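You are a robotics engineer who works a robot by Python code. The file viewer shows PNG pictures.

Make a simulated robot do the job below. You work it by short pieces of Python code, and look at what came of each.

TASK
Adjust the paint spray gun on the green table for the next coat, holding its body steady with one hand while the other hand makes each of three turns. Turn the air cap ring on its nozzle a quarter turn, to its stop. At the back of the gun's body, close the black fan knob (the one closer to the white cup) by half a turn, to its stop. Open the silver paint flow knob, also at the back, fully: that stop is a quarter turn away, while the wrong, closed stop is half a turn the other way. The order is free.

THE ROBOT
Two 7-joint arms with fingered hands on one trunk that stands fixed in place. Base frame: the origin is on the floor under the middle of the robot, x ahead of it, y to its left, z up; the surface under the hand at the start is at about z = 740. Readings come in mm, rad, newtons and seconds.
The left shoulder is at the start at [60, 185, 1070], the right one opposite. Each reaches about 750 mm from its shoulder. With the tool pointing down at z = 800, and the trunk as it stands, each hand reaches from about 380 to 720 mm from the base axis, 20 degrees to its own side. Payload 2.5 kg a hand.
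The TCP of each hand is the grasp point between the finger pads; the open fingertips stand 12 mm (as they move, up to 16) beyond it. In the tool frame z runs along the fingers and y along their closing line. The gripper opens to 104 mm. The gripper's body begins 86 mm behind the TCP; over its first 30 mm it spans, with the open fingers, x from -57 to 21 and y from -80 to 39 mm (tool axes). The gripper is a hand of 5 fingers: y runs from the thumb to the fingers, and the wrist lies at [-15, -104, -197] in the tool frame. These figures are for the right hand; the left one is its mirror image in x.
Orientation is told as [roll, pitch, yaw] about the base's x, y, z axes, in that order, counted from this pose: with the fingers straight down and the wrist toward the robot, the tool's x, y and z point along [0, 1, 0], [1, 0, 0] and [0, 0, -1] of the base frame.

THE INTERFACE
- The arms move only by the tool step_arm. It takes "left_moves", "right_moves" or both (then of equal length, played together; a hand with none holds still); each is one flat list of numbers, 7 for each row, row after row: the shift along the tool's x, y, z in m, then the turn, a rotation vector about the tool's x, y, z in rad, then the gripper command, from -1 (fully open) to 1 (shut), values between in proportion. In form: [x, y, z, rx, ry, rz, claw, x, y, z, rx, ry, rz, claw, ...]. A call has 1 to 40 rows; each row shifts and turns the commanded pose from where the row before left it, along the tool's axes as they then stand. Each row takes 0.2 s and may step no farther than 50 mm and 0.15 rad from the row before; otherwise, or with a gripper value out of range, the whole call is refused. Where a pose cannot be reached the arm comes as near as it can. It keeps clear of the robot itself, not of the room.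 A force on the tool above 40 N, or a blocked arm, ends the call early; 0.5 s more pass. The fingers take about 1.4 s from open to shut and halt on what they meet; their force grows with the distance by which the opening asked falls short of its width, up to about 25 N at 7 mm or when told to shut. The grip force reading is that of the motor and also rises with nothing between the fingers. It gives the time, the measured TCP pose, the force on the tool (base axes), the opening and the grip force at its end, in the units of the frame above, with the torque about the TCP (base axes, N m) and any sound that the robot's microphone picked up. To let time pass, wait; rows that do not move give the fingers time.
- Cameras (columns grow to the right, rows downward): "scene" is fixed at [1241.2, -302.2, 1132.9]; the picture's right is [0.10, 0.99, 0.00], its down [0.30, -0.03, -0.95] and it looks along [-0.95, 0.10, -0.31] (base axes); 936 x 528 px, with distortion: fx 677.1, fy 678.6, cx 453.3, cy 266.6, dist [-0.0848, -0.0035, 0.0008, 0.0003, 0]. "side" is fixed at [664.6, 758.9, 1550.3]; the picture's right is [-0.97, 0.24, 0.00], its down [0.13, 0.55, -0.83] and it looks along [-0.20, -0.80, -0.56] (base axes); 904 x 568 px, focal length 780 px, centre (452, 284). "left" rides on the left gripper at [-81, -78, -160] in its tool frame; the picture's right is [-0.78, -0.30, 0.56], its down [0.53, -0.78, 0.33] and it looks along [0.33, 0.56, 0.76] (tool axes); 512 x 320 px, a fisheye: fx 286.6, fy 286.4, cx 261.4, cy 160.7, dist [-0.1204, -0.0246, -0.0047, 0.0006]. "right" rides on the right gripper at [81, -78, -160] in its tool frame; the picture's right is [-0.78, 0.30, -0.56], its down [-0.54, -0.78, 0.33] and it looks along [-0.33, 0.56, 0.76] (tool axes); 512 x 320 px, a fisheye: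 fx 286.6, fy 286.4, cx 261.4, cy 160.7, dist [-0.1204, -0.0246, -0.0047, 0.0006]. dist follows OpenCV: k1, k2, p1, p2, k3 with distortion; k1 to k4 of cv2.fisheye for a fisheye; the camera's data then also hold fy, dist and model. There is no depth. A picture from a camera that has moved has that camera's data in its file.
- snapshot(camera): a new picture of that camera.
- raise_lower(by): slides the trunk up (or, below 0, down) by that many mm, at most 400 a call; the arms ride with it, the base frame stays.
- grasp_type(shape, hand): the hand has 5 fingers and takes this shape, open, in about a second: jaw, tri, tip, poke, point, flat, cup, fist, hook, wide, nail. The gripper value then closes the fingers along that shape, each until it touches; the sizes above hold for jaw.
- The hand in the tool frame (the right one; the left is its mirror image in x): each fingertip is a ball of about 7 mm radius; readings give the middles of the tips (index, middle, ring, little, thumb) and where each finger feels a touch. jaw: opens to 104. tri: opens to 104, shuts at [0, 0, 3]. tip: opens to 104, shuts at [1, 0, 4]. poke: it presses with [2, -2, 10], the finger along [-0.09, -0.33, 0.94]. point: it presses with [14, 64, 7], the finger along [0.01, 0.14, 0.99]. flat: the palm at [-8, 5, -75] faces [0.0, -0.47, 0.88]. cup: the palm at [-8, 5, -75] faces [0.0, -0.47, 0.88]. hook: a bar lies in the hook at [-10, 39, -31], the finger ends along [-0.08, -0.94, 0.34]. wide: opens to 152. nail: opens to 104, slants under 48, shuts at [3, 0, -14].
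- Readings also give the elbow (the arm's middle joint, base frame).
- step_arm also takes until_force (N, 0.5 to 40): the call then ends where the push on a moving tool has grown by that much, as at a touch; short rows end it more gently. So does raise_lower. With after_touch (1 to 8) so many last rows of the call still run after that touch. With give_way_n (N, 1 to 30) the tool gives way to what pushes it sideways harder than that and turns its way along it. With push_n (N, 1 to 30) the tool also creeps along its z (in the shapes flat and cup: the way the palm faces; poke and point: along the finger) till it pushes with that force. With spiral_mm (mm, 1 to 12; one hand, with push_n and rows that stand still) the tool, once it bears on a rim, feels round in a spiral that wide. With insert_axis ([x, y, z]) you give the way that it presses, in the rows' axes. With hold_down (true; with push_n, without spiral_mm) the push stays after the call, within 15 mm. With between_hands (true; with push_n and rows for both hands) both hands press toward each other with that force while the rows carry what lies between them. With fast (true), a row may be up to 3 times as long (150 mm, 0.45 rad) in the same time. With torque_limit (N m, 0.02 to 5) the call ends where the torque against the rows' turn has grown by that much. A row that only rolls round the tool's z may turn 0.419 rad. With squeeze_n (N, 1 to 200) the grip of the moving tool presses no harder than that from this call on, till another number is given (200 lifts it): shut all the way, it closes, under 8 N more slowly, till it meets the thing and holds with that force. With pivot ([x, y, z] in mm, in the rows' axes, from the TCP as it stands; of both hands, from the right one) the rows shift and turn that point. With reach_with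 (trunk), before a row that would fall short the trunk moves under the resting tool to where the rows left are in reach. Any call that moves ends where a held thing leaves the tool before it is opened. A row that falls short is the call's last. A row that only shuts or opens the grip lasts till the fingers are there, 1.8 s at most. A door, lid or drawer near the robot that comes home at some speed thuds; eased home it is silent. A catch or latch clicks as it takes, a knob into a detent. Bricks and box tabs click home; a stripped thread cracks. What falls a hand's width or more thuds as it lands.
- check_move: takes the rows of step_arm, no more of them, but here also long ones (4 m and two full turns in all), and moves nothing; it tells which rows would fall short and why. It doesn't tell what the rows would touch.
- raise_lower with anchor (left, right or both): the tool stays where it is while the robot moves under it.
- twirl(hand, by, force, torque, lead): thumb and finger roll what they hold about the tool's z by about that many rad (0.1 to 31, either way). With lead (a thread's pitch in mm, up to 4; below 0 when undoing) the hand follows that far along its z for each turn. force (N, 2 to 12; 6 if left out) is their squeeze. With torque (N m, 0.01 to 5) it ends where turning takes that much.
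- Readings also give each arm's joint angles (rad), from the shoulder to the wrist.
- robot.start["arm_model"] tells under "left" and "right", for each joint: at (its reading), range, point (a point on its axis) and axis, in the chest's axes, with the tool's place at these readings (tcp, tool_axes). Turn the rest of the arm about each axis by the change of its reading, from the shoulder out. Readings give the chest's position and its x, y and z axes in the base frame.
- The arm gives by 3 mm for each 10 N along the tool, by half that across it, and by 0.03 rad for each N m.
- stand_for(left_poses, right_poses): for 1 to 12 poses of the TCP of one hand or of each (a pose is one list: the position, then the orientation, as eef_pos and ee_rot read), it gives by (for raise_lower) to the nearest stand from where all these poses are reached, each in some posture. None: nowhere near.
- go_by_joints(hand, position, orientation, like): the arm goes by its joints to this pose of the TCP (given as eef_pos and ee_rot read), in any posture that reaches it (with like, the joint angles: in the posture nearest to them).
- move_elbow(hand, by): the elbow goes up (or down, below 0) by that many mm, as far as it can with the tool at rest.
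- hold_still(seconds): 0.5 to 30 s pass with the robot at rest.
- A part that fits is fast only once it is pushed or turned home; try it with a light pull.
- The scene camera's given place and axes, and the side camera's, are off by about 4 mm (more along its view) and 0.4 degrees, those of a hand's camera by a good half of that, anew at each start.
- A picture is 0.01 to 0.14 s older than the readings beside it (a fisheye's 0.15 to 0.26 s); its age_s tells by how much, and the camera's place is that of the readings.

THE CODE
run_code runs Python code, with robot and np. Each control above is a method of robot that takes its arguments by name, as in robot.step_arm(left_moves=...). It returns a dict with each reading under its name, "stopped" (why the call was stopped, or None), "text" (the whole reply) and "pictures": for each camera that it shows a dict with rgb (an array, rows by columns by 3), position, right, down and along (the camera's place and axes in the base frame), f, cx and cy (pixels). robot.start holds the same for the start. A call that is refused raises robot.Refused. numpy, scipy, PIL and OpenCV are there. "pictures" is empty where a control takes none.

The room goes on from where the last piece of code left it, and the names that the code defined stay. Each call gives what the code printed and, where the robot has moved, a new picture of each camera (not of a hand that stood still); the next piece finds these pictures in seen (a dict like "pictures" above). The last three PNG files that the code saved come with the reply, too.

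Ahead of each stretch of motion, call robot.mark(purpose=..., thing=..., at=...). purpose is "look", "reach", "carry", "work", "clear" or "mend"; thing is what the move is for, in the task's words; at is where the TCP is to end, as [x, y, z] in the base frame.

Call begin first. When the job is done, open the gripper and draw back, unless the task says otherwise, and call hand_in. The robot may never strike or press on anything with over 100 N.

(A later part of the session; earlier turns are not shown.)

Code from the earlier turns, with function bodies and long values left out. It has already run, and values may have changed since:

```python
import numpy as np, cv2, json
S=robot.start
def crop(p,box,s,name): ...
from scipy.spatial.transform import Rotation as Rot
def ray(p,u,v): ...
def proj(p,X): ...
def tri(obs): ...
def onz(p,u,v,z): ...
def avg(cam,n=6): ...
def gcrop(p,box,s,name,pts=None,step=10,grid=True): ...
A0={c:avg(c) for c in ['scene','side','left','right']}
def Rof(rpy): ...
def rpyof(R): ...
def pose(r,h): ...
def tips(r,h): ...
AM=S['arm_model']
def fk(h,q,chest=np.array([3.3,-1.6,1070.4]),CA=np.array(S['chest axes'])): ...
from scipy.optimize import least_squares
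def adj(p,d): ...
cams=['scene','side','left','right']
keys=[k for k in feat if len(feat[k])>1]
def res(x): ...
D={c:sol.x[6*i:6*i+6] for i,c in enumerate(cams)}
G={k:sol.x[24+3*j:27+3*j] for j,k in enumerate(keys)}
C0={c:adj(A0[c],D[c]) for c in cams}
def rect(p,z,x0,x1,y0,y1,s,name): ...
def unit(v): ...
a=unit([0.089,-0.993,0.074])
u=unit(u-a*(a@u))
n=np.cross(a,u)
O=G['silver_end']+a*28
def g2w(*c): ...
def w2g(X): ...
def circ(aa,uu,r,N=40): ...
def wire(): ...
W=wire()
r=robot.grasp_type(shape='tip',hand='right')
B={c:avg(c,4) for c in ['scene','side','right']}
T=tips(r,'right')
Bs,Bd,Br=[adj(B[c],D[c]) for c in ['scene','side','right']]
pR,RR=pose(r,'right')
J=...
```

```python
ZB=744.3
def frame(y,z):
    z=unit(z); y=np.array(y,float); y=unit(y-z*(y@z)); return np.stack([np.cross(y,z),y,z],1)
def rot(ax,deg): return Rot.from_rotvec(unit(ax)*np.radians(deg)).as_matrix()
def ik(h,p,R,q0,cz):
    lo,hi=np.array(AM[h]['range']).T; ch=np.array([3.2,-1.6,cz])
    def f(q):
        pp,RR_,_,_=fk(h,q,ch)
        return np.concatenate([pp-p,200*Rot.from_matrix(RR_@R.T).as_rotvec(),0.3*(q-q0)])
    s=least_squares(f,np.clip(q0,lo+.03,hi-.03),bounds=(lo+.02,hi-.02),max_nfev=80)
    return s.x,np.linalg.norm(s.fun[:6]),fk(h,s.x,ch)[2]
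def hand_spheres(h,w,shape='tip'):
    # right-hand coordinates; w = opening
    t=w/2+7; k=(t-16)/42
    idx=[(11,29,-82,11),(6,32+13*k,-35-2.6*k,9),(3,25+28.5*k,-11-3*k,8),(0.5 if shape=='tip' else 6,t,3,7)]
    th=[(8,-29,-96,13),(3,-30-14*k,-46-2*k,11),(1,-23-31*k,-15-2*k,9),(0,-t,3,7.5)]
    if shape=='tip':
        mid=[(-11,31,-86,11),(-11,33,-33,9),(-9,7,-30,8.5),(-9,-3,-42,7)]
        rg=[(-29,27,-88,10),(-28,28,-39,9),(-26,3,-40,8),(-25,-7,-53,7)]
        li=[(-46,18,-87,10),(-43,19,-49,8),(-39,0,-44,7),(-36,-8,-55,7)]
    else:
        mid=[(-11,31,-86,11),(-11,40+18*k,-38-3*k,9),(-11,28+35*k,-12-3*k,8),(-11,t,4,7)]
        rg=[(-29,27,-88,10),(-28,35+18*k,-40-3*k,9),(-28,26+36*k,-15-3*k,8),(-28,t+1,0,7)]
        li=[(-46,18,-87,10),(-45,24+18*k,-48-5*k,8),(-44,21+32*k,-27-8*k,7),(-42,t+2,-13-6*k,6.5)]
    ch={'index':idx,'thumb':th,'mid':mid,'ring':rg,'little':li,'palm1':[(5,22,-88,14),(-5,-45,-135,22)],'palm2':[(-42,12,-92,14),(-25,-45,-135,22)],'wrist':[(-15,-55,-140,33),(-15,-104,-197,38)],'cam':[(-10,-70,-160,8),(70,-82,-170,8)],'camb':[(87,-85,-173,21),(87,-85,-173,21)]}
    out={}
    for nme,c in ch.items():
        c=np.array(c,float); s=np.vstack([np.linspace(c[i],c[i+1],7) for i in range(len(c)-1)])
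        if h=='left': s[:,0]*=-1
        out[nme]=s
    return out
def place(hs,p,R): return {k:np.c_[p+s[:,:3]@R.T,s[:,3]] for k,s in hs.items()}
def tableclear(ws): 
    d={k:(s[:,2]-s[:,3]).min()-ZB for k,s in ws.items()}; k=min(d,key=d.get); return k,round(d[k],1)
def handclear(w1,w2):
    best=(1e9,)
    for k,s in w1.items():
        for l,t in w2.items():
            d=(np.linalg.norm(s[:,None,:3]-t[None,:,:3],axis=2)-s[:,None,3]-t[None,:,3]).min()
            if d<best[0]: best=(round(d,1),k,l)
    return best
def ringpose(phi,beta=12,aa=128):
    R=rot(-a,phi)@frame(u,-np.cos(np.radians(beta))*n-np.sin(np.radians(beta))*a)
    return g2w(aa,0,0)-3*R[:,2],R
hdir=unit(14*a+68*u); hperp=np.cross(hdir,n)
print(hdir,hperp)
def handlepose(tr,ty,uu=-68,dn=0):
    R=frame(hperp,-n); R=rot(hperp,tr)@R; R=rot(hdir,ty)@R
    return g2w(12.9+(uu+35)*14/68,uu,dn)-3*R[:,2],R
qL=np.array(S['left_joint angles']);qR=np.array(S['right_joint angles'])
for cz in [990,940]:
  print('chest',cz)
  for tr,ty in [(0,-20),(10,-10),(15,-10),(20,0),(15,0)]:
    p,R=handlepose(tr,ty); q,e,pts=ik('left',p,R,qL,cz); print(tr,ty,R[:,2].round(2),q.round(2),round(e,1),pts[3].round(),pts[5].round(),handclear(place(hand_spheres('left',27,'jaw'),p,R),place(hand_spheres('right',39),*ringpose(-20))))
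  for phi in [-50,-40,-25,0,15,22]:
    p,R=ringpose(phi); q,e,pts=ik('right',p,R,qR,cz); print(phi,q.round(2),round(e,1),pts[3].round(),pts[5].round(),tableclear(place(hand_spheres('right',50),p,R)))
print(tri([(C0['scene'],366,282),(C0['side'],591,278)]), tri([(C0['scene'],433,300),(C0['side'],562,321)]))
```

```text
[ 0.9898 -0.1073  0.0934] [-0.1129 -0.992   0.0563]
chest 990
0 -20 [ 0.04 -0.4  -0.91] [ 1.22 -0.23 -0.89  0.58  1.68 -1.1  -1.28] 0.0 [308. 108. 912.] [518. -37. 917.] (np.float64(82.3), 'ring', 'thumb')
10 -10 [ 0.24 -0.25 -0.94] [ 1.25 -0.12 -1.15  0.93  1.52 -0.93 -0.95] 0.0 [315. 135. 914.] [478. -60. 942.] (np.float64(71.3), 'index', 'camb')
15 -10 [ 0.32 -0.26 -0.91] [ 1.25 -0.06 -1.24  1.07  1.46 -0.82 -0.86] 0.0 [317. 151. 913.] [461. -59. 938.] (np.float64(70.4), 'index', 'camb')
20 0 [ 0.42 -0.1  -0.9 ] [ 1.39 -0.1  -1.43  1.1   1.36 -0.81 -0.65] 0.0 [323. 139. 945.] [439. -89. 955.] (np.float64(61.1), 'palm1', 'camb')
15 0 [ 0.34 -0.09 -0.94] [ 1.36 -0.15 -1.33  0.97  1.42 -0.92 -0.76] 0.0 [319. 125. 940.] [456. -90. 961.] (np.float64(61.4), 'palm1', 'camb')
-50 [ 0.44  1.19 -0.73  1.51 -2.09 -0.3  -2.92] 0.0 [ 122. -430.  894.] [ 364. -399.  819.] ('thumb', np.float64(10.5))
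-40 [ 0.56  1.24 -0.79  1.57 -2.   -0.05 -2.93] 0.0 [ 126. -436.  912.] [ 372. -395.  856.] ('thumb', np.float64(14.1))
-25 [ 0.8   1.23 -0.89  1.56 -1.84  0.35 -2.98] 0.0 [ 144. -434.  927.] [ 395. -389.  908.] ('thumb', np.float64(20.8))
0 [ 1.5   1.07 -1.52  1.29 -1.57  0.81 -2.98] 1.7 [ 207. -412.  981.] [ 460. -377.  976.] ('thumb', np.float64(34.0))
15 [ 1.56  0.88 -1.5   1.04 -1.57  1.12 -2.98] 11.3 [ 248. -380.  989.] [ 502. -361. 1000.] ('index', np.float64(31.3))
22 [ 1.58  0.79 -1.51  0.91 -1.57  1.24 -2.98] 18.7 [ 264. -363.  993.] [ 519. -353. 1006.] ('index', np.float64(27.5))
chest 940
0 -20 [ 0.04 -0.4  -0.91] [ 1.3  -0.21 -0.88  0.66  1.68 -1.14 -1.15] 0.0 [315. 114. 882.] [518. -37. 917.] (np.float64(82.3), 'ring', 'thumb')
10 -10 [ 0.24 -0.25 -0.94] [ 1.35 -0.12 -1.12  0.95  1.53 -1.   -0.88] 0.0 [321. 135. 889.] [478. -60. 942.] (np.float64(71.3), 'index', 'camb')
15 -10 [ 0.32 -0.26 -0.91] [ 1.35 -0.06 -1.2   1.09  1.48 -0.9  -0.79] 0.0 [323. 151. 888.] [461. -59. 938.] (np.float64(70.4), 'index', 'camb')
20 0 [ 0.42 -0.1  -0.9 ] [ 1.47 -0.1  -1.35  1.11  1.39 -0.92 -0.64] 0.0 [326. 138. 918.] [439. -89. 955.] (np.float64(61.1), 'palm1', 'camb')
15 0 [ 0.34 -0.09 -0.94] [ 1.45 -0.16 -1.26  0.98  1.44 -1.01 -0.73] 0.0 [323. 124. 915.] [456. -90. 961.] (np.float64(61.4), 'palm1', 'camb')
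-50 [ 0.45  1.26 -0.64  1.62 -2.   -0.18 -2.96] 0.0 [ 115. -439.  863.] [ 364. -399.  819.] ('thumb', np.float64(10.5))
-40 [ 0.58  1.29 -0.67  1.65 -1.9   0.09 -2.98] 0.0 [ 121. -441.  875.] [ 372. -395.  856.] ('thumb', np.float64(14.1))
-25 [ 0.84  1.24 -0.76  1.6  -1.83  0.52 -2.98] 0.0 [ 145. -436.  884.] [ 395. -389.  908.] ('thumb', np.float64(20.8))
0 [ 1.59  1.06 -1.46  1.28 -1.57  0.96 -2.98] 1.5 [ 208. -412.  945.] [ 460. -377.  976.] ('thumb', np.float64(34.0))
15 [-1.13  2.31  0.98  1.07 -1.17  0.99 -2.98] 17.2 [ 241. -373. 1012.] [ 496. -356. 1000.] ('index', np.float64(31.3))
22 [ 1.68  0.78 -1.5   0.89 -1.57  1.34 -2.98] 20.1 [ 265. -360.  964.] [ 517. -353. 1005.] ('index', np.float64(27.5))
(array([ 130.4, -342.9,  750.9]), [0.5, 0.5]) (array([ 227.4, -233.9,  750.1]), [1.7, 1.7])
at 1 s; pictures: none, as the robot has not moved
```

```python
cz=960
qf=np.array([1.0,1.1,-1.1,1.4,1.4,-0.6,0.1])
for beta in [0,12]:
  for phi in [-45,-25,0,15,22]:
    p,R=ringpose(phi,beta); q,e,pts=ik('right',p,R,qR,cz); q2,e2,pts2=ik('right',p,R,qf,cz)
    print(beta,phi,q.round(2),round(e,1),pts[3].round(),'|',q2.round(2),round(e2,1),pts2[3].round())
def knobpose(rho,th,uu,aa):
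    # left hand; th = tilt from the knob axis toward the board, rho = roll of the thumb toward the robot
    R=rot(a,0)@frame(-n,a); R=rot(a,-rho)@R if (rot(a,-rho)@(-n))@u>0 else rot(a,rho)@R
    R=rot(u if (rot(u,10)@a)@n<0 else -u,th)@R
    return g2w(aa,uu,0)-3*R[:,2],R
for rho in [10,20,30]:
  for th in [15,22]:
    for uu,aa in [(0,-16),(26,-11)]:
      p,R=knobpose(rho,th,uu,aa); q,e,pts=ik('left',p,R,qL,930)
      print(rho,th,uu,q.round(2),round(e,1),pts[3].round(),pts[5].round(),tableclear(place(hand_spheres('left',24),p,R)))
```

```text
0 -45 [ 0.17  0.86 -0.06  1.77 -2.59  0.33 -2.89] 0.0 [ 109. -389.  789.] | [ 0.16  0.81 -0.01  1.77  0.64 -0.36  0.11] 0.0 [ 111. -379.  778.]
0 -25 [ 0.69  1.17 -0.63  1.74 -2.39  0.65 -2.64] 0.0 [ 147. -429.  880.] | [ 0.85  1.23 -0.86  1.74  0.72 -0.58  0.62] 0.0 [ 147. -434.  901.]
0 0 [ 1.17  0.96 -0.87  1.42 -2.09  1.19 -2.92] 0.0 [ 219. -397.  906.] | [ 1.33  1.02 -1.13  1.42  1.15 -1.09  0.27] 0.0 [ 215. -405.  931.]
0 15 [-1.13  2.39  0.89  1.09 -1.27  0.95 -2.98] 4.2 [ 254. -358. 1037.] | [ 1.5   0.8  -1.24  1.05  1.26 -1.34  0.11] 0.0 [ 262. -366.  953.]
0 22 [ 1.76  0.73 -1.76  0.95 -1.57  1.25 -2.98] 12.2 [ 271. -351.  997.] | [ 1.57  0.66 -1.28  0.79  1.29 -1.43  0.01] 0.0 [ 285. -336.  964.]
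12 -45 [ 0.49  1.26 -0.69  1.61 -1.99 -0.1  -2.94] 0.0 [ 119. -438.  883.] | [ 0.76  1.32 -1.05  1.61  1.43  0.2   0.01] 0.0 [ 125. -442.  906.]
12 -25 [ 0.82  1.24 -0.8   1.59 -1.83  0.45 -2.98] 0.0 [ 144. -436.  900.] | [ 0.98  1.28 -1.02  1.59  1.33 -0.39  0.2 ] 0.0 [ 144. -439.  916.]
12 0 [ 1.55  1.07 -1.48  1.29 -1.57  0.9  -2.98] 1.5 [ 207. -412.  959.] | [ 1.3   1.03 -1.08  1.28  1.41 -1.04  0.13] 0.0 [ 211. -407.  928.]
12 15 [ 1.62  0.87 -1.48  1.02 -1.57  1.2  -2.98] 11.5 [ 248. -379.  970.] | [ 1.48  0.8  -1.17  0.89  1.42 -1.33  0.03] 0.0 [ 262. -366.  949.]
12 22 [ 1.64  0.79 -1.5   0.9  -1.57  1.3  -2.98] 19.3 [ 265. -362.  975.] | [ 1.56  0.63 -1.2   0.59  1.41 -1.43 -0.08] 0.0 [ 289. -330.  964.]
10 15 0 [ 1.33  0.01 -1.15  0.96  1.43 -1.04  2.34] 0.0 [324. 170. 872.] [503.  -9. 910.] ('mid', np.float64(-3.1))
10 15 26 [ 1.4  -0.1  -1.16  0.67  1.54 -1.04  2.15] 0.0 [324. 140. 891.] [529. -12. 913.] ('mid', np.float64(-0.6))
10 22 0 [ 1.4  -0.05 -1.19  0.89  1.4  -1.14  2.38] 0.0 [326. 153. 891.] [503. -27. 931.] ('mid', np.float64(2.2))
10 22 26 [ 1.46 -0.19 -1.14  0.55  1.45 -1.14  2.17] 0.0 [321. 117. 908.] [529. -30. 934.] ('mid', np.float64(4.7))
20 15 0 [ 1.28  0.05 -1.15  1.09  1.28 -0.97  2.33] 0.0 [321. 181. 860.] [487.  -9. 902.] ('ring', np.float64(-4.3))
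20 15 26 [ 1.34 -0.03 -1.17  0.85  1.4  -0.94  2.17] 0.0 [324. 158. 877.] [513. -12. 904.] ('ring', np.float64(-1.9))
20 22 0 [ 1.35  0.   -1.18  1.03  1.25 -1.08  2.36] 0.0 [325. 167. 878.] [486. -27. 923.] ('ring', np.float64(1.7))
20 22 26 [ 1.4  -0.1  -1.18  0.78  1.33 -1.05  2.2 ] 0.0 [325. 141. 893.] [513. -29. 925.] ('ring', np.float64(4.2))
30 15 0 [ 1.22  0.08 -1.14  1.19  1.11 -0.9   2.31] 0.0 [317. 190. 845.] [472.  -9. 891.] ('ring', np.float64(-6.1))
30 15 26 [ 1.28  0.01 -1.15  0.99  1.22 -0.86  2.16] 0.0 [321. 170. 860.] [498. -12. 893.] ('ring', np.float64(-3.7))
30 22 0 [ 1.3   0.04 -1.18  1.15  1.1  -1.01  2.34] 0.0 [323. 178. 865.] [472. -25. 912.] ('ring', np.float64(-0.0))
30 22 26 [ 1.35 -0.03 -1.19  0.93  1.2  -0.96  2.2 ] 0.0 [325. 157. 879.] [498. -27. 914.] ('ring', np.float64(2.4))
at 1 s; pictures: none, as the robot has not moved
```

```python
for beta in [0,-4]:
  for tr,ty in [(12,-12),(12,-20),(15,-25)]:
    pl,Rl=handlepose(tr,ty); wl=place(hand_spheres('left',27,'jaw'),pl,Rl)
    q,e,pts=ik('left',pl,Rl,qL,960)
    print(beta,tr,ty,q.round(2),round(e,1),[ (phi,)+handclear(wl,place(hand_spheres('right',45),*ringpose(phi,beta))) for phi in [-45,-30,-15,0,10]])
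  q=qR.copy()
  for phi in [-50,-45,-30,-15,0,5,10,15]:
    p,R=ringpose(phi,beta); q,e,pts=ik('right',p,R,np.array([0.9,1.1,-0.9,1.6,-2.2,0.8,-2.6]),960); ws=place(hand_spheres('right',50),p,R)
    print(phi,q.round(2),round(e,1),pts[3].round(),tableclear(ws),w2g(ws['camb'][0,:3]).round())
print(robot.stand_for(left_poses=[list(handlepose(12,-20)[0])+list(rpyof(handlepose(12,-20)[1]))],right_poses=[list(ringpose(f,0)[0])+list(rpyof(ringpose(f,0)[1])) for f in [-45,-20,8]]))
```

```text
0 12 -12 [ 1.28 -0.08 -1.14  1.02  1.51 -0.91 -0.89] 0.0 [(-45, np.float64(61.5), 'index', 'camb'), (-30, np.float64(42.1), 'index', 'camb'), (-15, np.float64(41.8), 'palm1', 'camb'), (0, np.float64(54.2), 'mid', 'camb'), (10, np.float64(60.2), 'palm2', 'camb')]
0 12 -20 [ 1.17 -0.04 -1.05  1.06  1.56 -0.87 -1.  ] 0.0 [(-45, np.float64(67.2), 'index', 'camb'), (-30, np.float64(49.2), 'index', 'camb'), (-15, np.float64(49.0), 'index', 'camb'), (0, np.float64(58.3), 'mid', 'camb'), (10, np.float64(67.1), 'ring', 'camb')]
0 15 -25 [ 1.1   0.01 -1.03  1.15  1.57 -0.78 -1.06] 0.0 [(-45, np.float64(67.5), 'index', 'camb'), (-30, np.float64(51.7), 'index', 'camb'), (-15, np.float64(53.4), 'index', 'camb'), (0, np.float64(62.9), 'mid', 'camb'), (10, np.float64(72.2), 'ring', 'camb')]
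-50 [ 0.13  0.83 -0.05  1.74 -2.68  0.19 -2.83] 0.0 [ 103. -384.  782.] ('thumb', np.float64(10.5)) [  41. -189.   48.]
-45 [ 0.18  0.92 -0.12  1.77 -2.72  0.3  -2.69] 0.0 [ 109. -399.  801.] ('thumb', np.float64(12.2)) [  41. -185.   64.]
-30 [ 0.68  1.23 -0.72  1.77 -2.58  0.5  -2.42] 0.0 [ 137. -435.  890.] ('thumb', np.float64(18.4)) [  41. -162.  110.]
-15 [ 1.    1.15 -0.88  1.65 -2.2   0.83 -2.74] 0.0 [ 172. -425.  903.] ('thumb', np.float64(25.8)) [  41. -128.  148.]
0 [ 1.2   0.97 -0.92  1.42 -2.07  1.17 -2.91] 0.0 [ 218. -399.  911.] ('thumb', np.float64(34.0)) [ 41. -85. 176.]
5 [ 1.26  0.91 -0.94  1.31 -2.06  1.27 -2.96] 0.0 [ 234. -388.  917.] ('thumb', np.float64(36.7)) [ 41. -69. 183.]
10 [ 1.41  0.87 -1.12  1.19 -1.96  1.29 -2.98] 0.0 [ 247. -379.  938.] ('index', np.float64(34.0)) [ 41. -53. 188.]
15 [ 1.77  0.82 -1.77  1.06 -1.57  1.14 -2.98] 1.4 [ 256. -369.  996.] ('index', np.float64(31.2)) [ 41. -37. 192.]
-4 12 -12 [ 1.28 -0.08 -1.14  1.02  1.51 -0.91 -0.89] 0.0 [(-45, np.float64(55.1), 'mid', 'thumb'), (-30, np.float64(33.5), 'index', 'camb'), (-15, np.float64(31.1), 'palm1', 'camb'), (0, np.float64(45.1), 'mid', 'camb'), (10, np.float64(48.9), 'palm2', 'camb')]
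-4 12 -20 [ 1.17 -0.04 -1.05  1.06  1.56 -0.87 -1.  ] 0.0 [(-45, np.float64(59.8), 'index', 'camb'), (-30, np.float64(39.4), 'index', 'camb'), (-15, np.float64(37.8), 'index', 'camb'), (0, np.float64(47.8), 'mid', 'camb'), (10, np.float64(56.8), 'ring', 'camb')]
-4 15 -25 [ 1.1   0.01 -1.03  1.15  1.57 -0.78 -1.06] 0.0 [(-45, np.float64(59.4), 'index', 'camb'), (-30, np.float64(41.0), 'index', 'camb'), (-15, np.float64(41.5), 'index', 'camb'), (0, np.float64(51.7), 'mid', 'camb'), (10, np.float64(61.0), 'ring', 'camb')]
-50 [ 0.12  0.74 -0.    1.78 -2.82  0.26 -2.82] 0.0 [ 104. -368.  765.] ('thumb', np.float64(10.5)) [  29. -184.   44.]
-45 [ 0.17  0.84 -0.08  1.81 -2.84  0.38 -2.7 ] 0.0 [ 110. -385.  785.] ('thumb', np.float64(12.2)) [  29. -180.   60.]
-30 [ 0.67  1.2  -0.7   1.81 -2.71  0.58 -2.37] 0.0 [ 139. -432.  884.] ('thumb', np.float64(18.4)) [  29. -158.  104.]
-15 [ 1.    1.13 -0.89  1.69 -2.31  0.88 -2.68] 0.0 [ 175. -423.  901.] ('thumb', np.float64(25.8)) [  29. -126.  142.]
0 [ 1.21  0.97 -0.95  1.45 -2.15  1.19 -2.88] 0.0 [ 220. -398.  912.] ('thumb', np.float64(34.0)) [ 29. -85. 170.]
5 [ 1.27  0.9  -0.97  1.35 -2.12  1.29 -2.93] 0.0 [ 236. -387.  917.] ('index', np.float64(36.7)) [ 29. -70. 176.]
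10 [ 1.34  0.84 -1.02  1.23 -2.09  1.36 -2.98] 0.0 [ 251. -374.  927.] ('index', np.float64(33.9)) [ 29. -54. 182.]
15 [ 1.6   0.81 -1.43  1.09 -1.84  1.28 -2.98] 0.0 [ 260. -367.  968.] ('index', np.float64(31.2)) [ 29. -38. 186.]
{'stopped': None, 'text': 'by: -100.0', 'by': -100.0, 'pictures': {}}
at 1 s; pictures: scene, side
```

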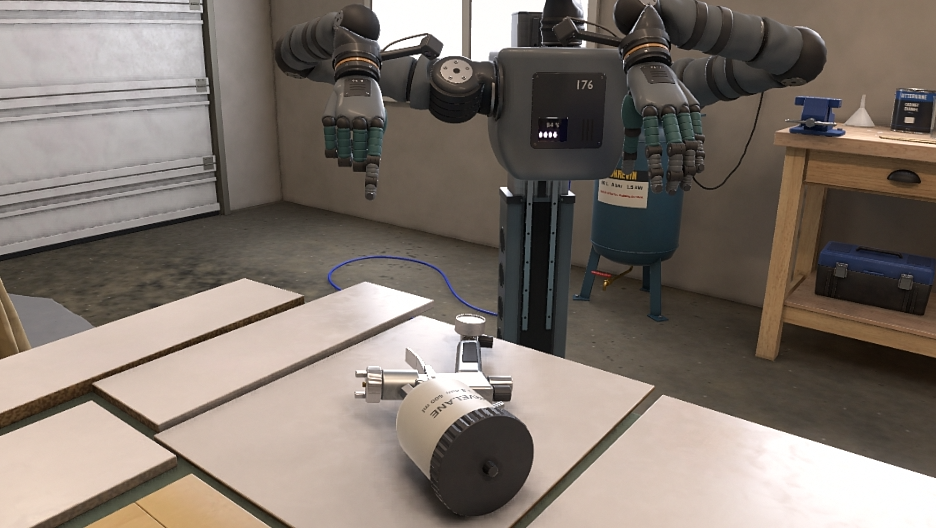

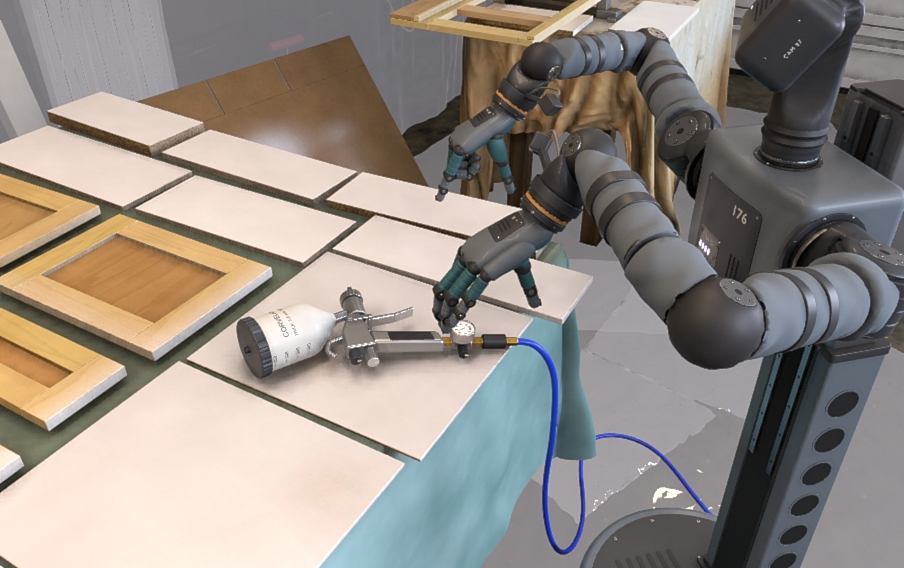

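```python
from scipy.spatial.transform import Slerp
def claw(w): return float(np.clip(1-w/52,-1,1))
def rows_from(p0,R0_,path):
    out=[];p,R=p0,R0_
    for p1,R1,c in path:
        out+=list(R.T@(p1-p)/1000)+list(Rot.from_matrix(R.T@R1).as_rotvec())+[float(c)]
        p,R=p1,R1
    return [float(x) for x in out]
def seg(p0,Ra,p1,Rb,N,c0,c1,bow=np.zeros(3),ease=True):
    sl=Slerp([0,1],Rot.from_matrix([Ra,Rb])); out=[]
    for i in range(1,N+1):
        s=i/N
        if ease: s=0.5*s+0.5*(3*s*s-2*s**3)
        out.append((p0+(p1-p0)*s+np.array(bow)*4*s*(1-s),sl(s).as_matrix(),c0+(c1-c0)*s))
    return out
def brief(r,hs=('left','right')):
    print('t',r['t'],'stopped',r['stopped'])
    for h in hs:
        print(h,r[h+'_eef_pos'],r[h+'_ee_rot'],'gun:',w2g(r[h+'_eef_pos']).round(1),'F',r[h+'_wrist_force'],'T',r[h+'_torque'],'w',r[h+'_gripper_width'],'ff',r[h+'_finger_force'],'q',r[h+'_joint angles'],'elbow',r[h+'_elbow'])
    for k in r:
        if k not in S: print(k,r[k])
robot.mark(purpose='reach',thing="spray gun's body and air cap ring",at=handlepose(12,-15)[0].round().tolist())
r=robot.raise_lower(by=-110); brief(r)
pl,Rl=handlepose(12,-15); pr,Rr=ringpose(-38,0)
pL0,RL0=pose(r,'left'); pR0,RR0=pose(r,'right')
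N=18
pathL=seg(pL0,RL0,pl-50*Rl[:,2],Rl,N,-1,claw(54),bow=[0,0,12])
pathR=seg(pR0,RR0,pr-48*Rr[:,2],Rr,N,-1,claw(60),bow=[0,0,5])
print(min(handclear(place(hand_spheres('left',80,'jaw'),*L[:2]),place(hand_spheres('right',80),*R_[:2])) for L,R_ in zip(pathL,pathR)))
print([tableclear(place(hand_spheres('right',52*(1-R_[2])),*R_[:2]))[1] for R_ in pathR])
mL=rows_from(pL0,RL0,pathL); mR=rows_from(pR0,RR0,pathR)
extraR=[(pr,Rr,0)]+[ringpose(f,0)+(0,) for f in np.arange(-32,13,6.)]
extraL=[(pl,Rl,0)]*len(extraR)
print(robot.check_move(left_moves=rows_from(pL0,RL0,pathL+extraL),right_moves=rows_from(pR0,RR0,pathR+extraR))['text'])
```

```text
t 2.8 stopped None
left [435.9, 12.4, 877.5] [0.001, 0.002, 0.001] gun: [-213.5 -100.   123.2] F [-0.1, 0.6, 0.3] T [-0.01, -0.02, 0.02] w 103.6 ff 0.1 q [1.819, 0.426, -1.395, 1.932, 1.23, -1.7, 1.454] elbow [303.2, 280.0, 1028.8]
right [361.4, -325.8, 857.8] [0.003, 0.003, -0.002] gun: [ 114.3 -207.6   87.6] F [0.1, -0.3, -0.6] T [0.03, 0.02, 0.04] w 98.2 ff 0.1 q [0.787, 1.854, -0.496, 2.232, -1.553, 1.126, -2.573] elbow [25.7, -446.3, 1017.9]
(np.float64(66.6), 'ring', 'index')
[np.float64(101.4), np.float64(99.1), np.float64(96.4), np.float64(93.3), np.float64(89.9), np.float64(86.4), np.float64(82.6), np.float64(78.7), np.float64(74.8), np.float64(70.9), np.float64(67.0), np.float64(63.3), np.float64(59.8), np.float64(56.5), np.float64(53.5), np.float64(50.8), np.float64(48.6), np.float64(46.8)]
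every row is in reach
left fingertips at the last pose, as now bent (base frame): [[484.0, -264.0, 791.0], [500.0, -266.0, 795.0], [515.0, -266.0, 804.0], [525.0, -257.0, 825.0], [505.0, -154.0, 757.0]]
right fingertips at the last pose, as now bent (base frame): [[634.0, -320.0, 784.0], [577.0, -330.0, 839.0], [576.0, -345.0, 848.0], [577.0, -357.0, 855.0], [516.0, -330.0, 795.0]]
at 3 s; pictures: scene, right, left, side
```

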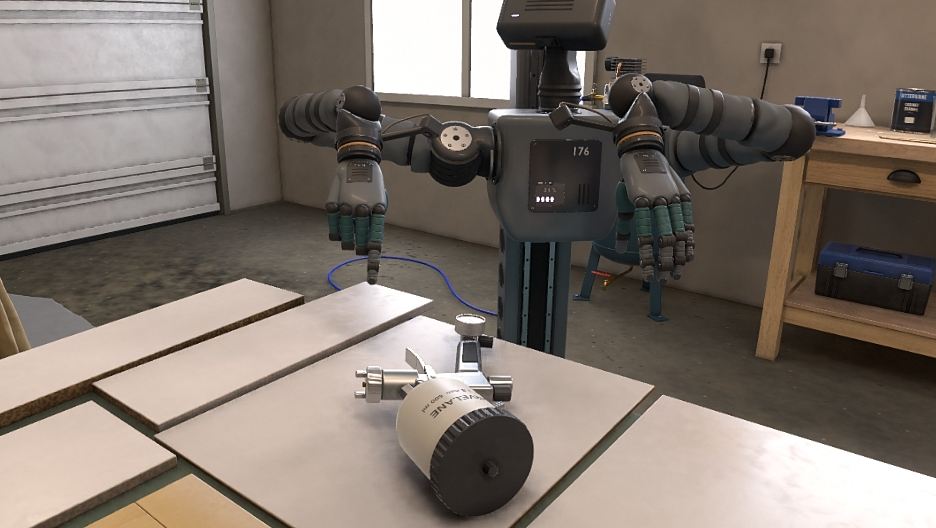

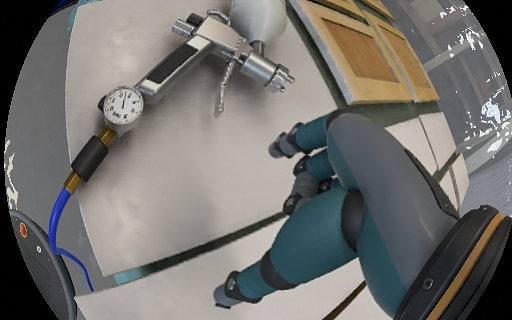

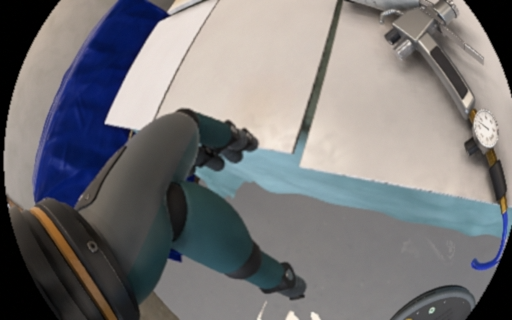

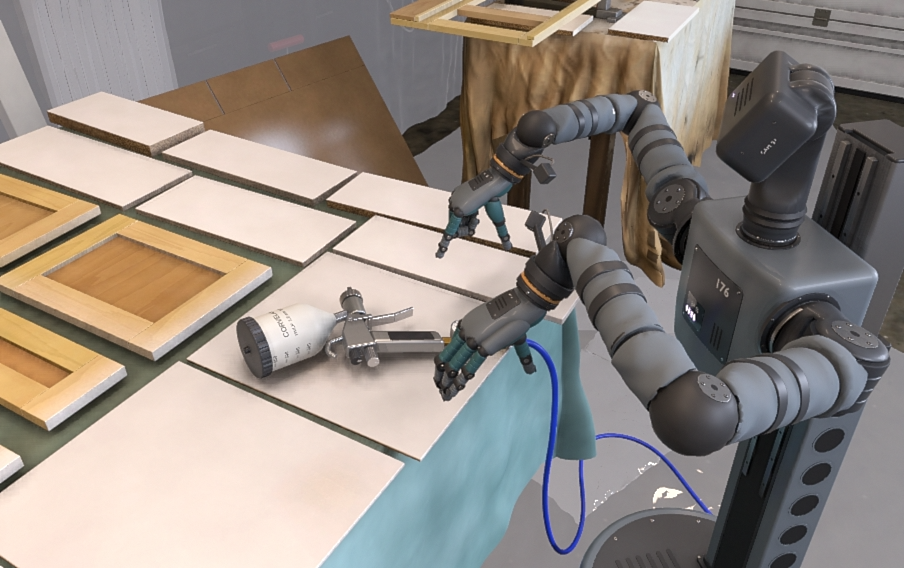

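```python
HIST=[dict(seen)]
r=robot.step_arm(left_moves=mL,right_moves=mR); brief(r)
cmd={'left':pathL[-1][:2],'right':pathR[-1][:2]}
print(cmd['left'][0].round(1),rpyof(cmd['left'][1]).round(3),cmd['right'][0].round(1),rpyof(cmd['right'][1]).round(3))
print(r['left_fingertips'],r['right_fingertips'])
P1={c:avg(c,4) for c in cams}
# hand camera corrections, kept in the camera's own axes
def axes(p): return np.array([p['right'],p['down'],p['along']])
Dl={c:np.r_[axes(A0[c])@D[c][:3],axes(A0[c])@D[c][3:]] for c in ['left','right']}
def cal(p,c):
    if c in Dl: M=axes(p); return adj(p,np.r_[M.T@Dl[c][:3],M.T@Dl[c][3:]])
    return adj(p,D[c])
def wire(): return np.array(circ(-27,0,9,20)+circ(-2,0,9,20)+circ(-19,26,8.7,20)+circ(-1,26,8.7,20)+circ(120.5,0,19.5)+circ(81,0,16)+circ(135.5,0,19.5)+[G[k] for k in keys[:13]])
gcrop(cal(P1['right'],'right'),(130,40,350,250),5,'a.png',pts=wire())
gcrop(cal(P1['left'],'left'),(150,40,400,260),5,'b.png',pts=wire())
```

```text
t 7.6 stopped None
left [482.9, -190.3, 822.6] [0.312, -0.321, -1.707] gun: [-12.  -77.   51.1] F [0.6, 0.1, 0.1] T [0.01, -0.04, 0.0] w 53.7 ff 0.1 q [1.429, 0.101, -1.309, 1.258, 1.707, -0.796, -0.761] elbow [329.0, 191.0, 931.8]
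right [542.9, -324.6, 826.3] [-0.108, -0.74, 0.162] gun: [127.  -29.9  40.7] F [-0.8, 0.9, -0.4] T [-0.05, 0.0, -0.02] w 60.4 ff 0.0 q [0.199, 1.328, -0.271, 1.977, -2.876, 0.436, -2.136] elbow [92.8, -446.1, 900.4]
left joints allow a turn about the tool's z of [0.698, -0.175]
right joints allow a turn about the tool's z of [0.349, -0.175]
[ 484.1 -193.   821.8] [ 0.308 -0.317 -1.71 ] [ 541.5 -325.8  825.8] [-0.101 -0.741  0.157]
[[-6.5, 34.1, 4.8], [10.6, 33.5, 4.3], [27.4, 34.7, -0.1], [42.3, 35.8, -12.1], [-0.4, -35.3, 2.2]] [[-0.4, 36.4, 3.6], [-9.2, -4.0, -46.8], [-24.6, -6.4, -55.3], [-35.8, -7.5, -62.3], [0.3, -38.2, 3.6]]
at 8 s; pictures: scene, right, left, side, a.png, b.png
```

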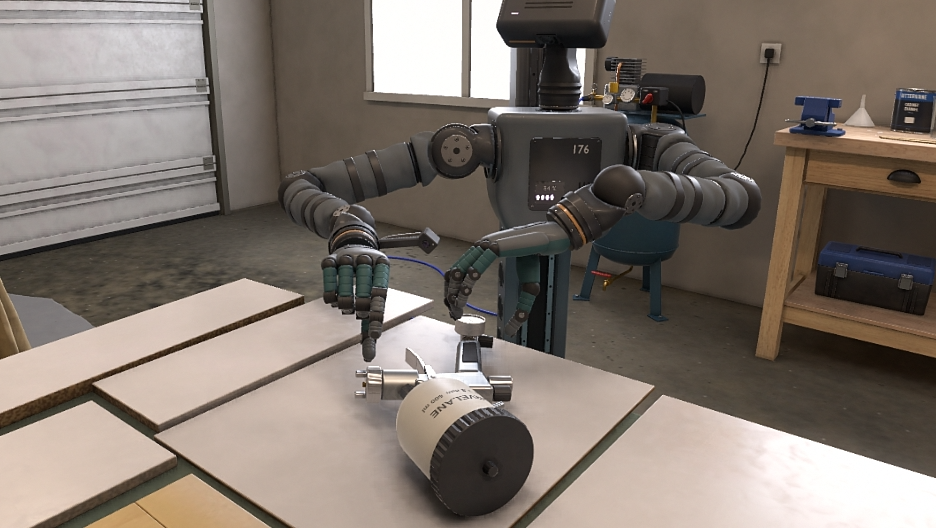

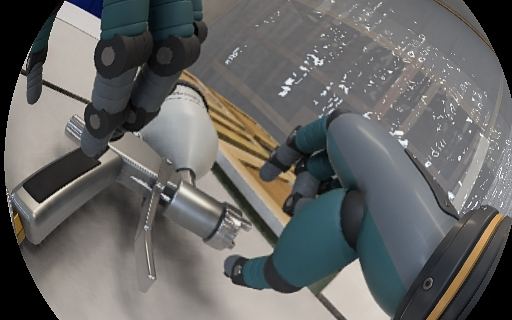

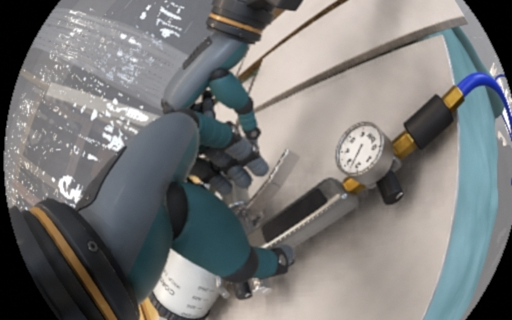

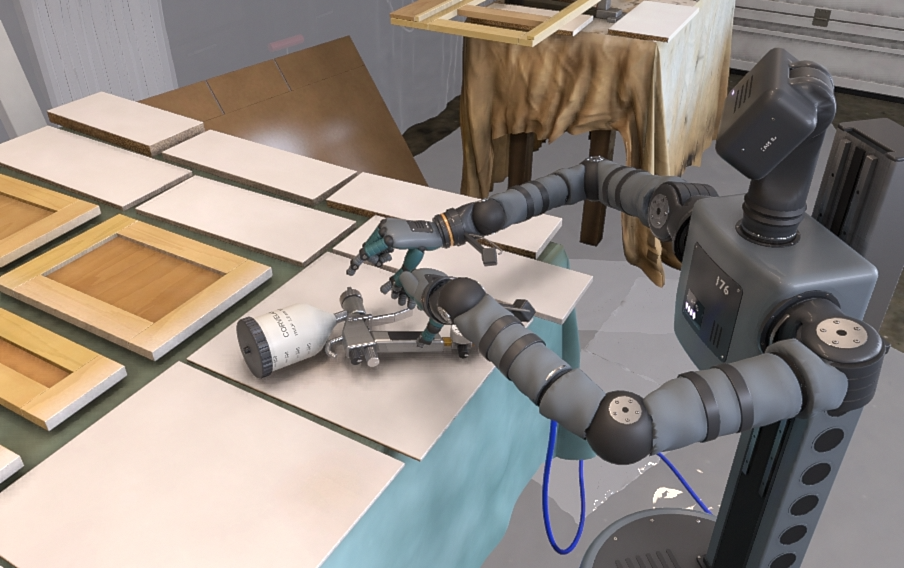

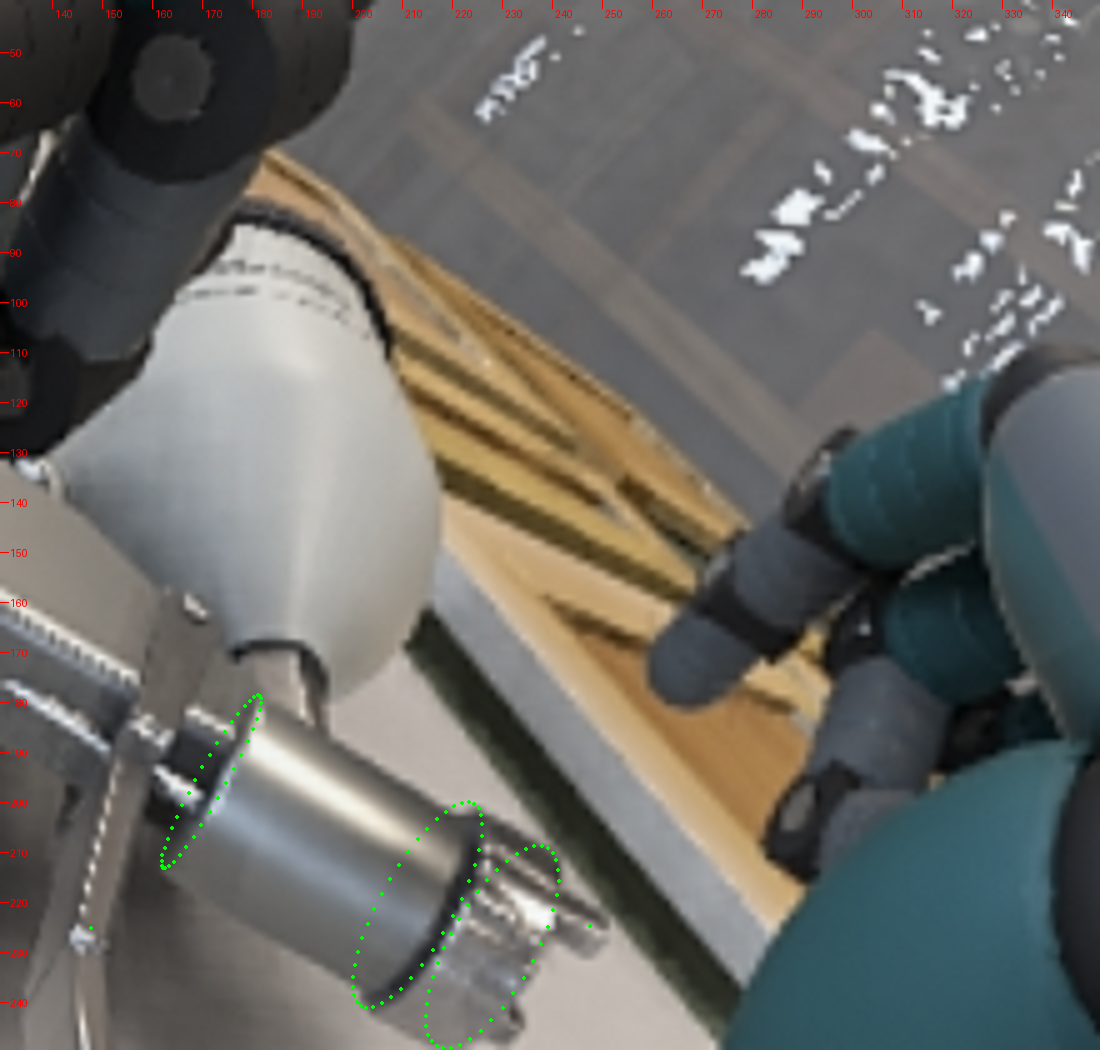

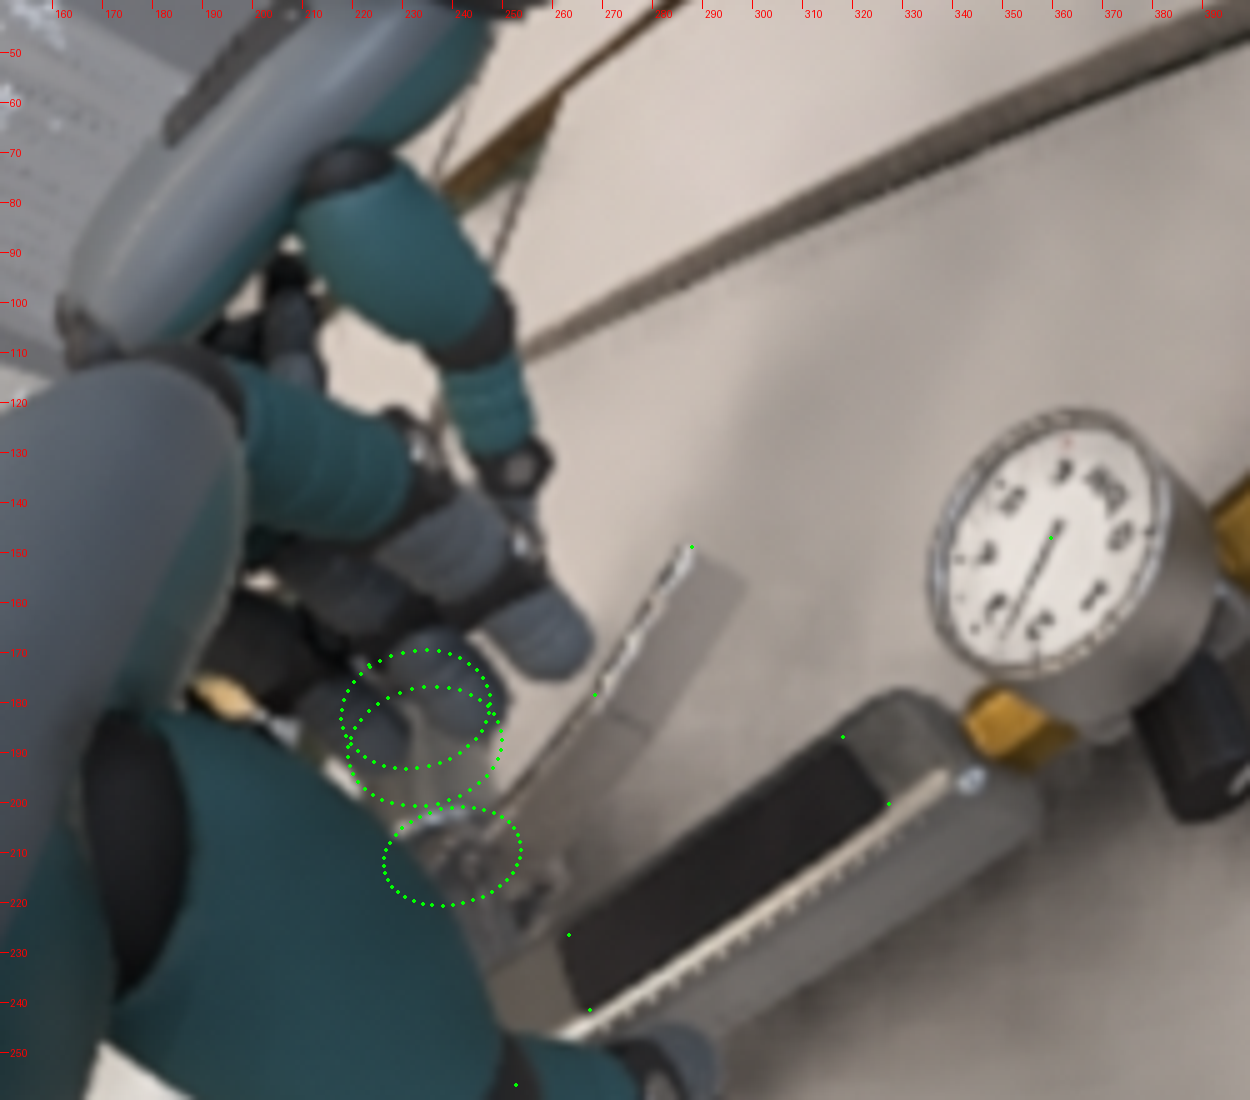

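```python
pl,Rl=handlepose(8,-5,uu=-62,dn=-3)
print(min(handclear(place(hand_spheres('left',27,'jaw'),pl,Rl),place(hand_spheres('right',45),*ringpose(phi,0))) for phi in [-45,-30,-15,0,10]), tableclear(place(hand_spheres('left',54,'jaw'),pl,Rl)))
pL0,RL0=pose(r,'left')
pathL=seg(pL0,RL0,pl,Rl,7,claw(54),claw(48))
mL=rows_from(pL0,RL0,pathL)
ck=robot.check_move(left_moves=mL)['text']; print(ck)
if ck.startswith('every row'):
    robot.mark(purpose='reach',thing="spray gun's body",at=pl.round().tolist())
    r=robot.step_arm(left_moves=mL); brief(r,['left'])
    print([w2g(t).round(1) for t in tips(r,'left')])
```

```text
(np.float64(43.5), 'palm1', 'camb') ('thumb', np.float64(14.8))
every row is in reach
left fingertips at the last pose, as now bent (base frame): [[495.0, -246.0, 774.0], [511.0, -248.0, 778.0], [526.0, -249.0, 785.0], [538.0, -250.0, 800.0], [509.0, -179.0, 766.0]]
t 9.3 stopped None
left [502.8, -212.7, 775.6] [0.23, -0.147, -1.697] gun: [  8.5 -63.1   1.2] F [0.4, -0.4, -0.3] T [-0.01, 0.01, -0.01] w 48.2 ff 0.1 q [1.477, -0.166, -1.414, 0.799, 1.831, -0.92, -0.948] elbow [322.4, 122.6, 943.0]
left joints allow a turn about the tool's z of [0.175, -0.349]
[array([ 38.4, -74.7,  -0.6]), array([ 42. , -58.3,   1.9]), array([ 45.1, -44.2,   7.2]), array([ 47.5, -30.9,  20.9]), array([-22.2, -56.3,  -5.1])]
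at 9 s; pictures: scene, left, side
```

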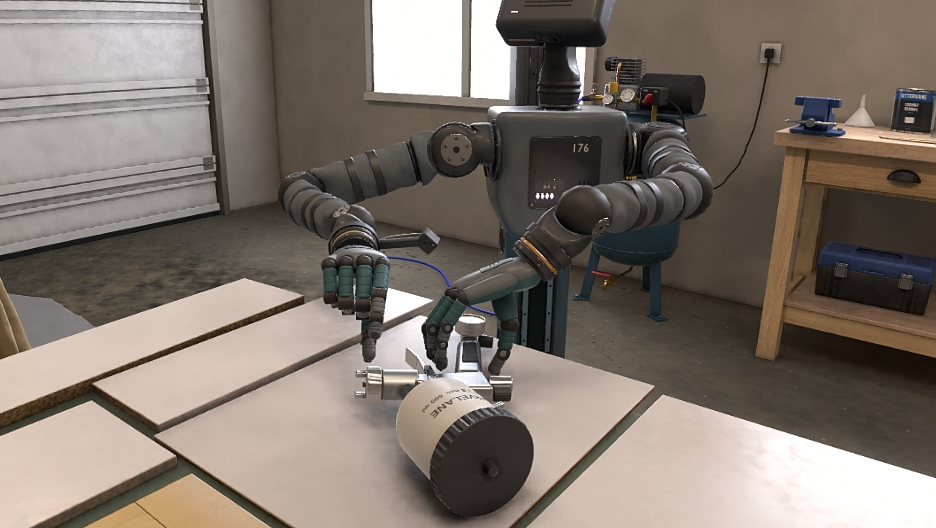

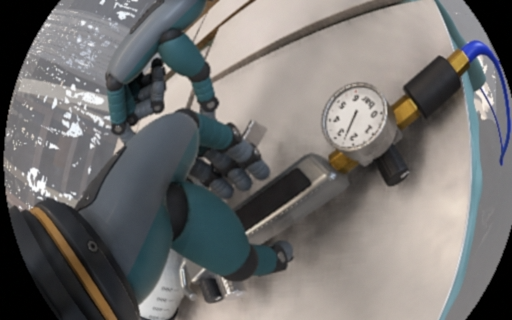

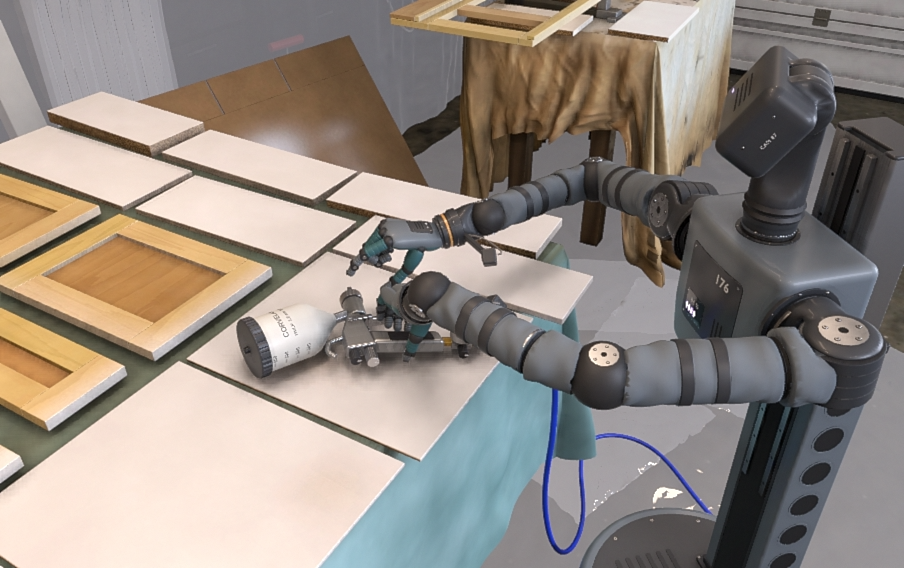

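```python
robot.mark(purpose='work',thing="spray gun's body (hold steady)",at=pl.round().tolist())
r=robot.step_arm(left_moves=[0,0,0,0,0,0,claw(32), 0,0,0,0,0,0,1, 0,0,0,0,0,0,1],squeeze_n=16); brief(r,['left'])
print(r['text'])
print([w2g(t).round(1) for t in tips(r,'left')])
P2={c:avg(c,4) for c in cams}
gcrop(cal(P2['scene'],'scene'),(340,305,530,425),7,'a.png',pts=wire())
gcrop(cal(P2['right'],'right'),(40,90,300,300),5,'b.png',pts=wire())
```

```text
t 11.3 stopped None
left [503.0, -212.9, 775.5] [0.232, -0.147, -1.698] gun: [  8.7 -63.    1.1] F [-1.0, 1.0, 0.5] T [0.04, 0.0, -0.06] w 25.7 ff 15.7 q [1.475, -0.169, -1.412, 0.792, 1.831, -0.922, -0.955] elbow [322.0, 120.0, 944.9]
left_mean force [-0.48, -0.15, 0.21]
left_touch [[-5.6, 14.3, 3.7], [10.6, 15.5, 2.7], [28.0, 16.2, 0.2], None, [-0.1, -16.3, 3.1]]
right_mean force [-0.1, -0.04, -0.08]
left joints allow a turn about the tool's z of [0.175, -0.349]
t: 11.3
left_eef_pos: [503.0, -212.9, 775.5]
left_ee_rot: [0.232, -0.147, -1.698]
left_wrist_force: [-1.0, 1.0, 0.5]
left_mean force: [-0.48, -0.15, 0.21]
left_torque: [0.04, 0.0, -0.06]
left_gripper_width: 25.7
left_finger_force: 15.7
left_shape: jaw
left_fingertips: [[-5.6, 19.0, 3.9], [11.4, 20.7, 4.0], [26.8, 20.9, 1.1], [43.9, 16.9, -12.4], [-0.3, -22.0, 3.4]]
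left_touch: [[-5.6, 14.3, 3.7], [10.6, 15.5, 2.7], [28.0, 16.2, 0.2], -, [-0.1, -16.3, 3.1]]
left_joint angles: [1.475, -0.169, -1.412, 0.792, 1.831, -0.922, -0.955]
left_elbow: [322.0, 120.0, 944.9]
right_eef_pos: [542.9, -324.6, 826.0]
right_ee_rot: [-0.107, -0.741, 0.161]
right_wrist_force: [-0.6, -0.5, -0.5]
right_mean force: [-0.1, -0.04, -0.08]
right_torque: [0.01, 0.03, -0.04]
right_gripper_width: 60.4
right_finger_force: 0.1
right_shape: tip
right_fingertips: [[-0.4, 36.4, 3.6], [-9.2, -4.0, -46.8], [-24.6, -6.4, -55.3], [-35.8, -7.5, -62.3], [0.3, -38.2, 3.6]]
right_joint angles: [0.192, 1.319, -0.269, 1.974, -2.882, 0.436, -2.14]
right_elbow: [92.0, -446.2, 899.8]
left joints allow a turn about the tool's z of: [0.175, -0.349]
trunk travel left (down, up): [-519.0, 331.0]
chest position: [3.3, -3.1, 966.6]
chest axes: [[1.0, 0.0001, -0.0035], [-0.0001, 1.0, 0.0025], [0.0035, -0.0025, 1.0]]
[array([ 26.6, -71.9,  -1.8]), array([ 31.6, -55.7,   0.6]), array([ 34.4, -41.1,   5.5]), array([ 32.2, -25.2,  20.8]), array([-12.4, -58.3,  -4.3])]
at 11 s; pictures: scene, left, side, a.png, b.png
```

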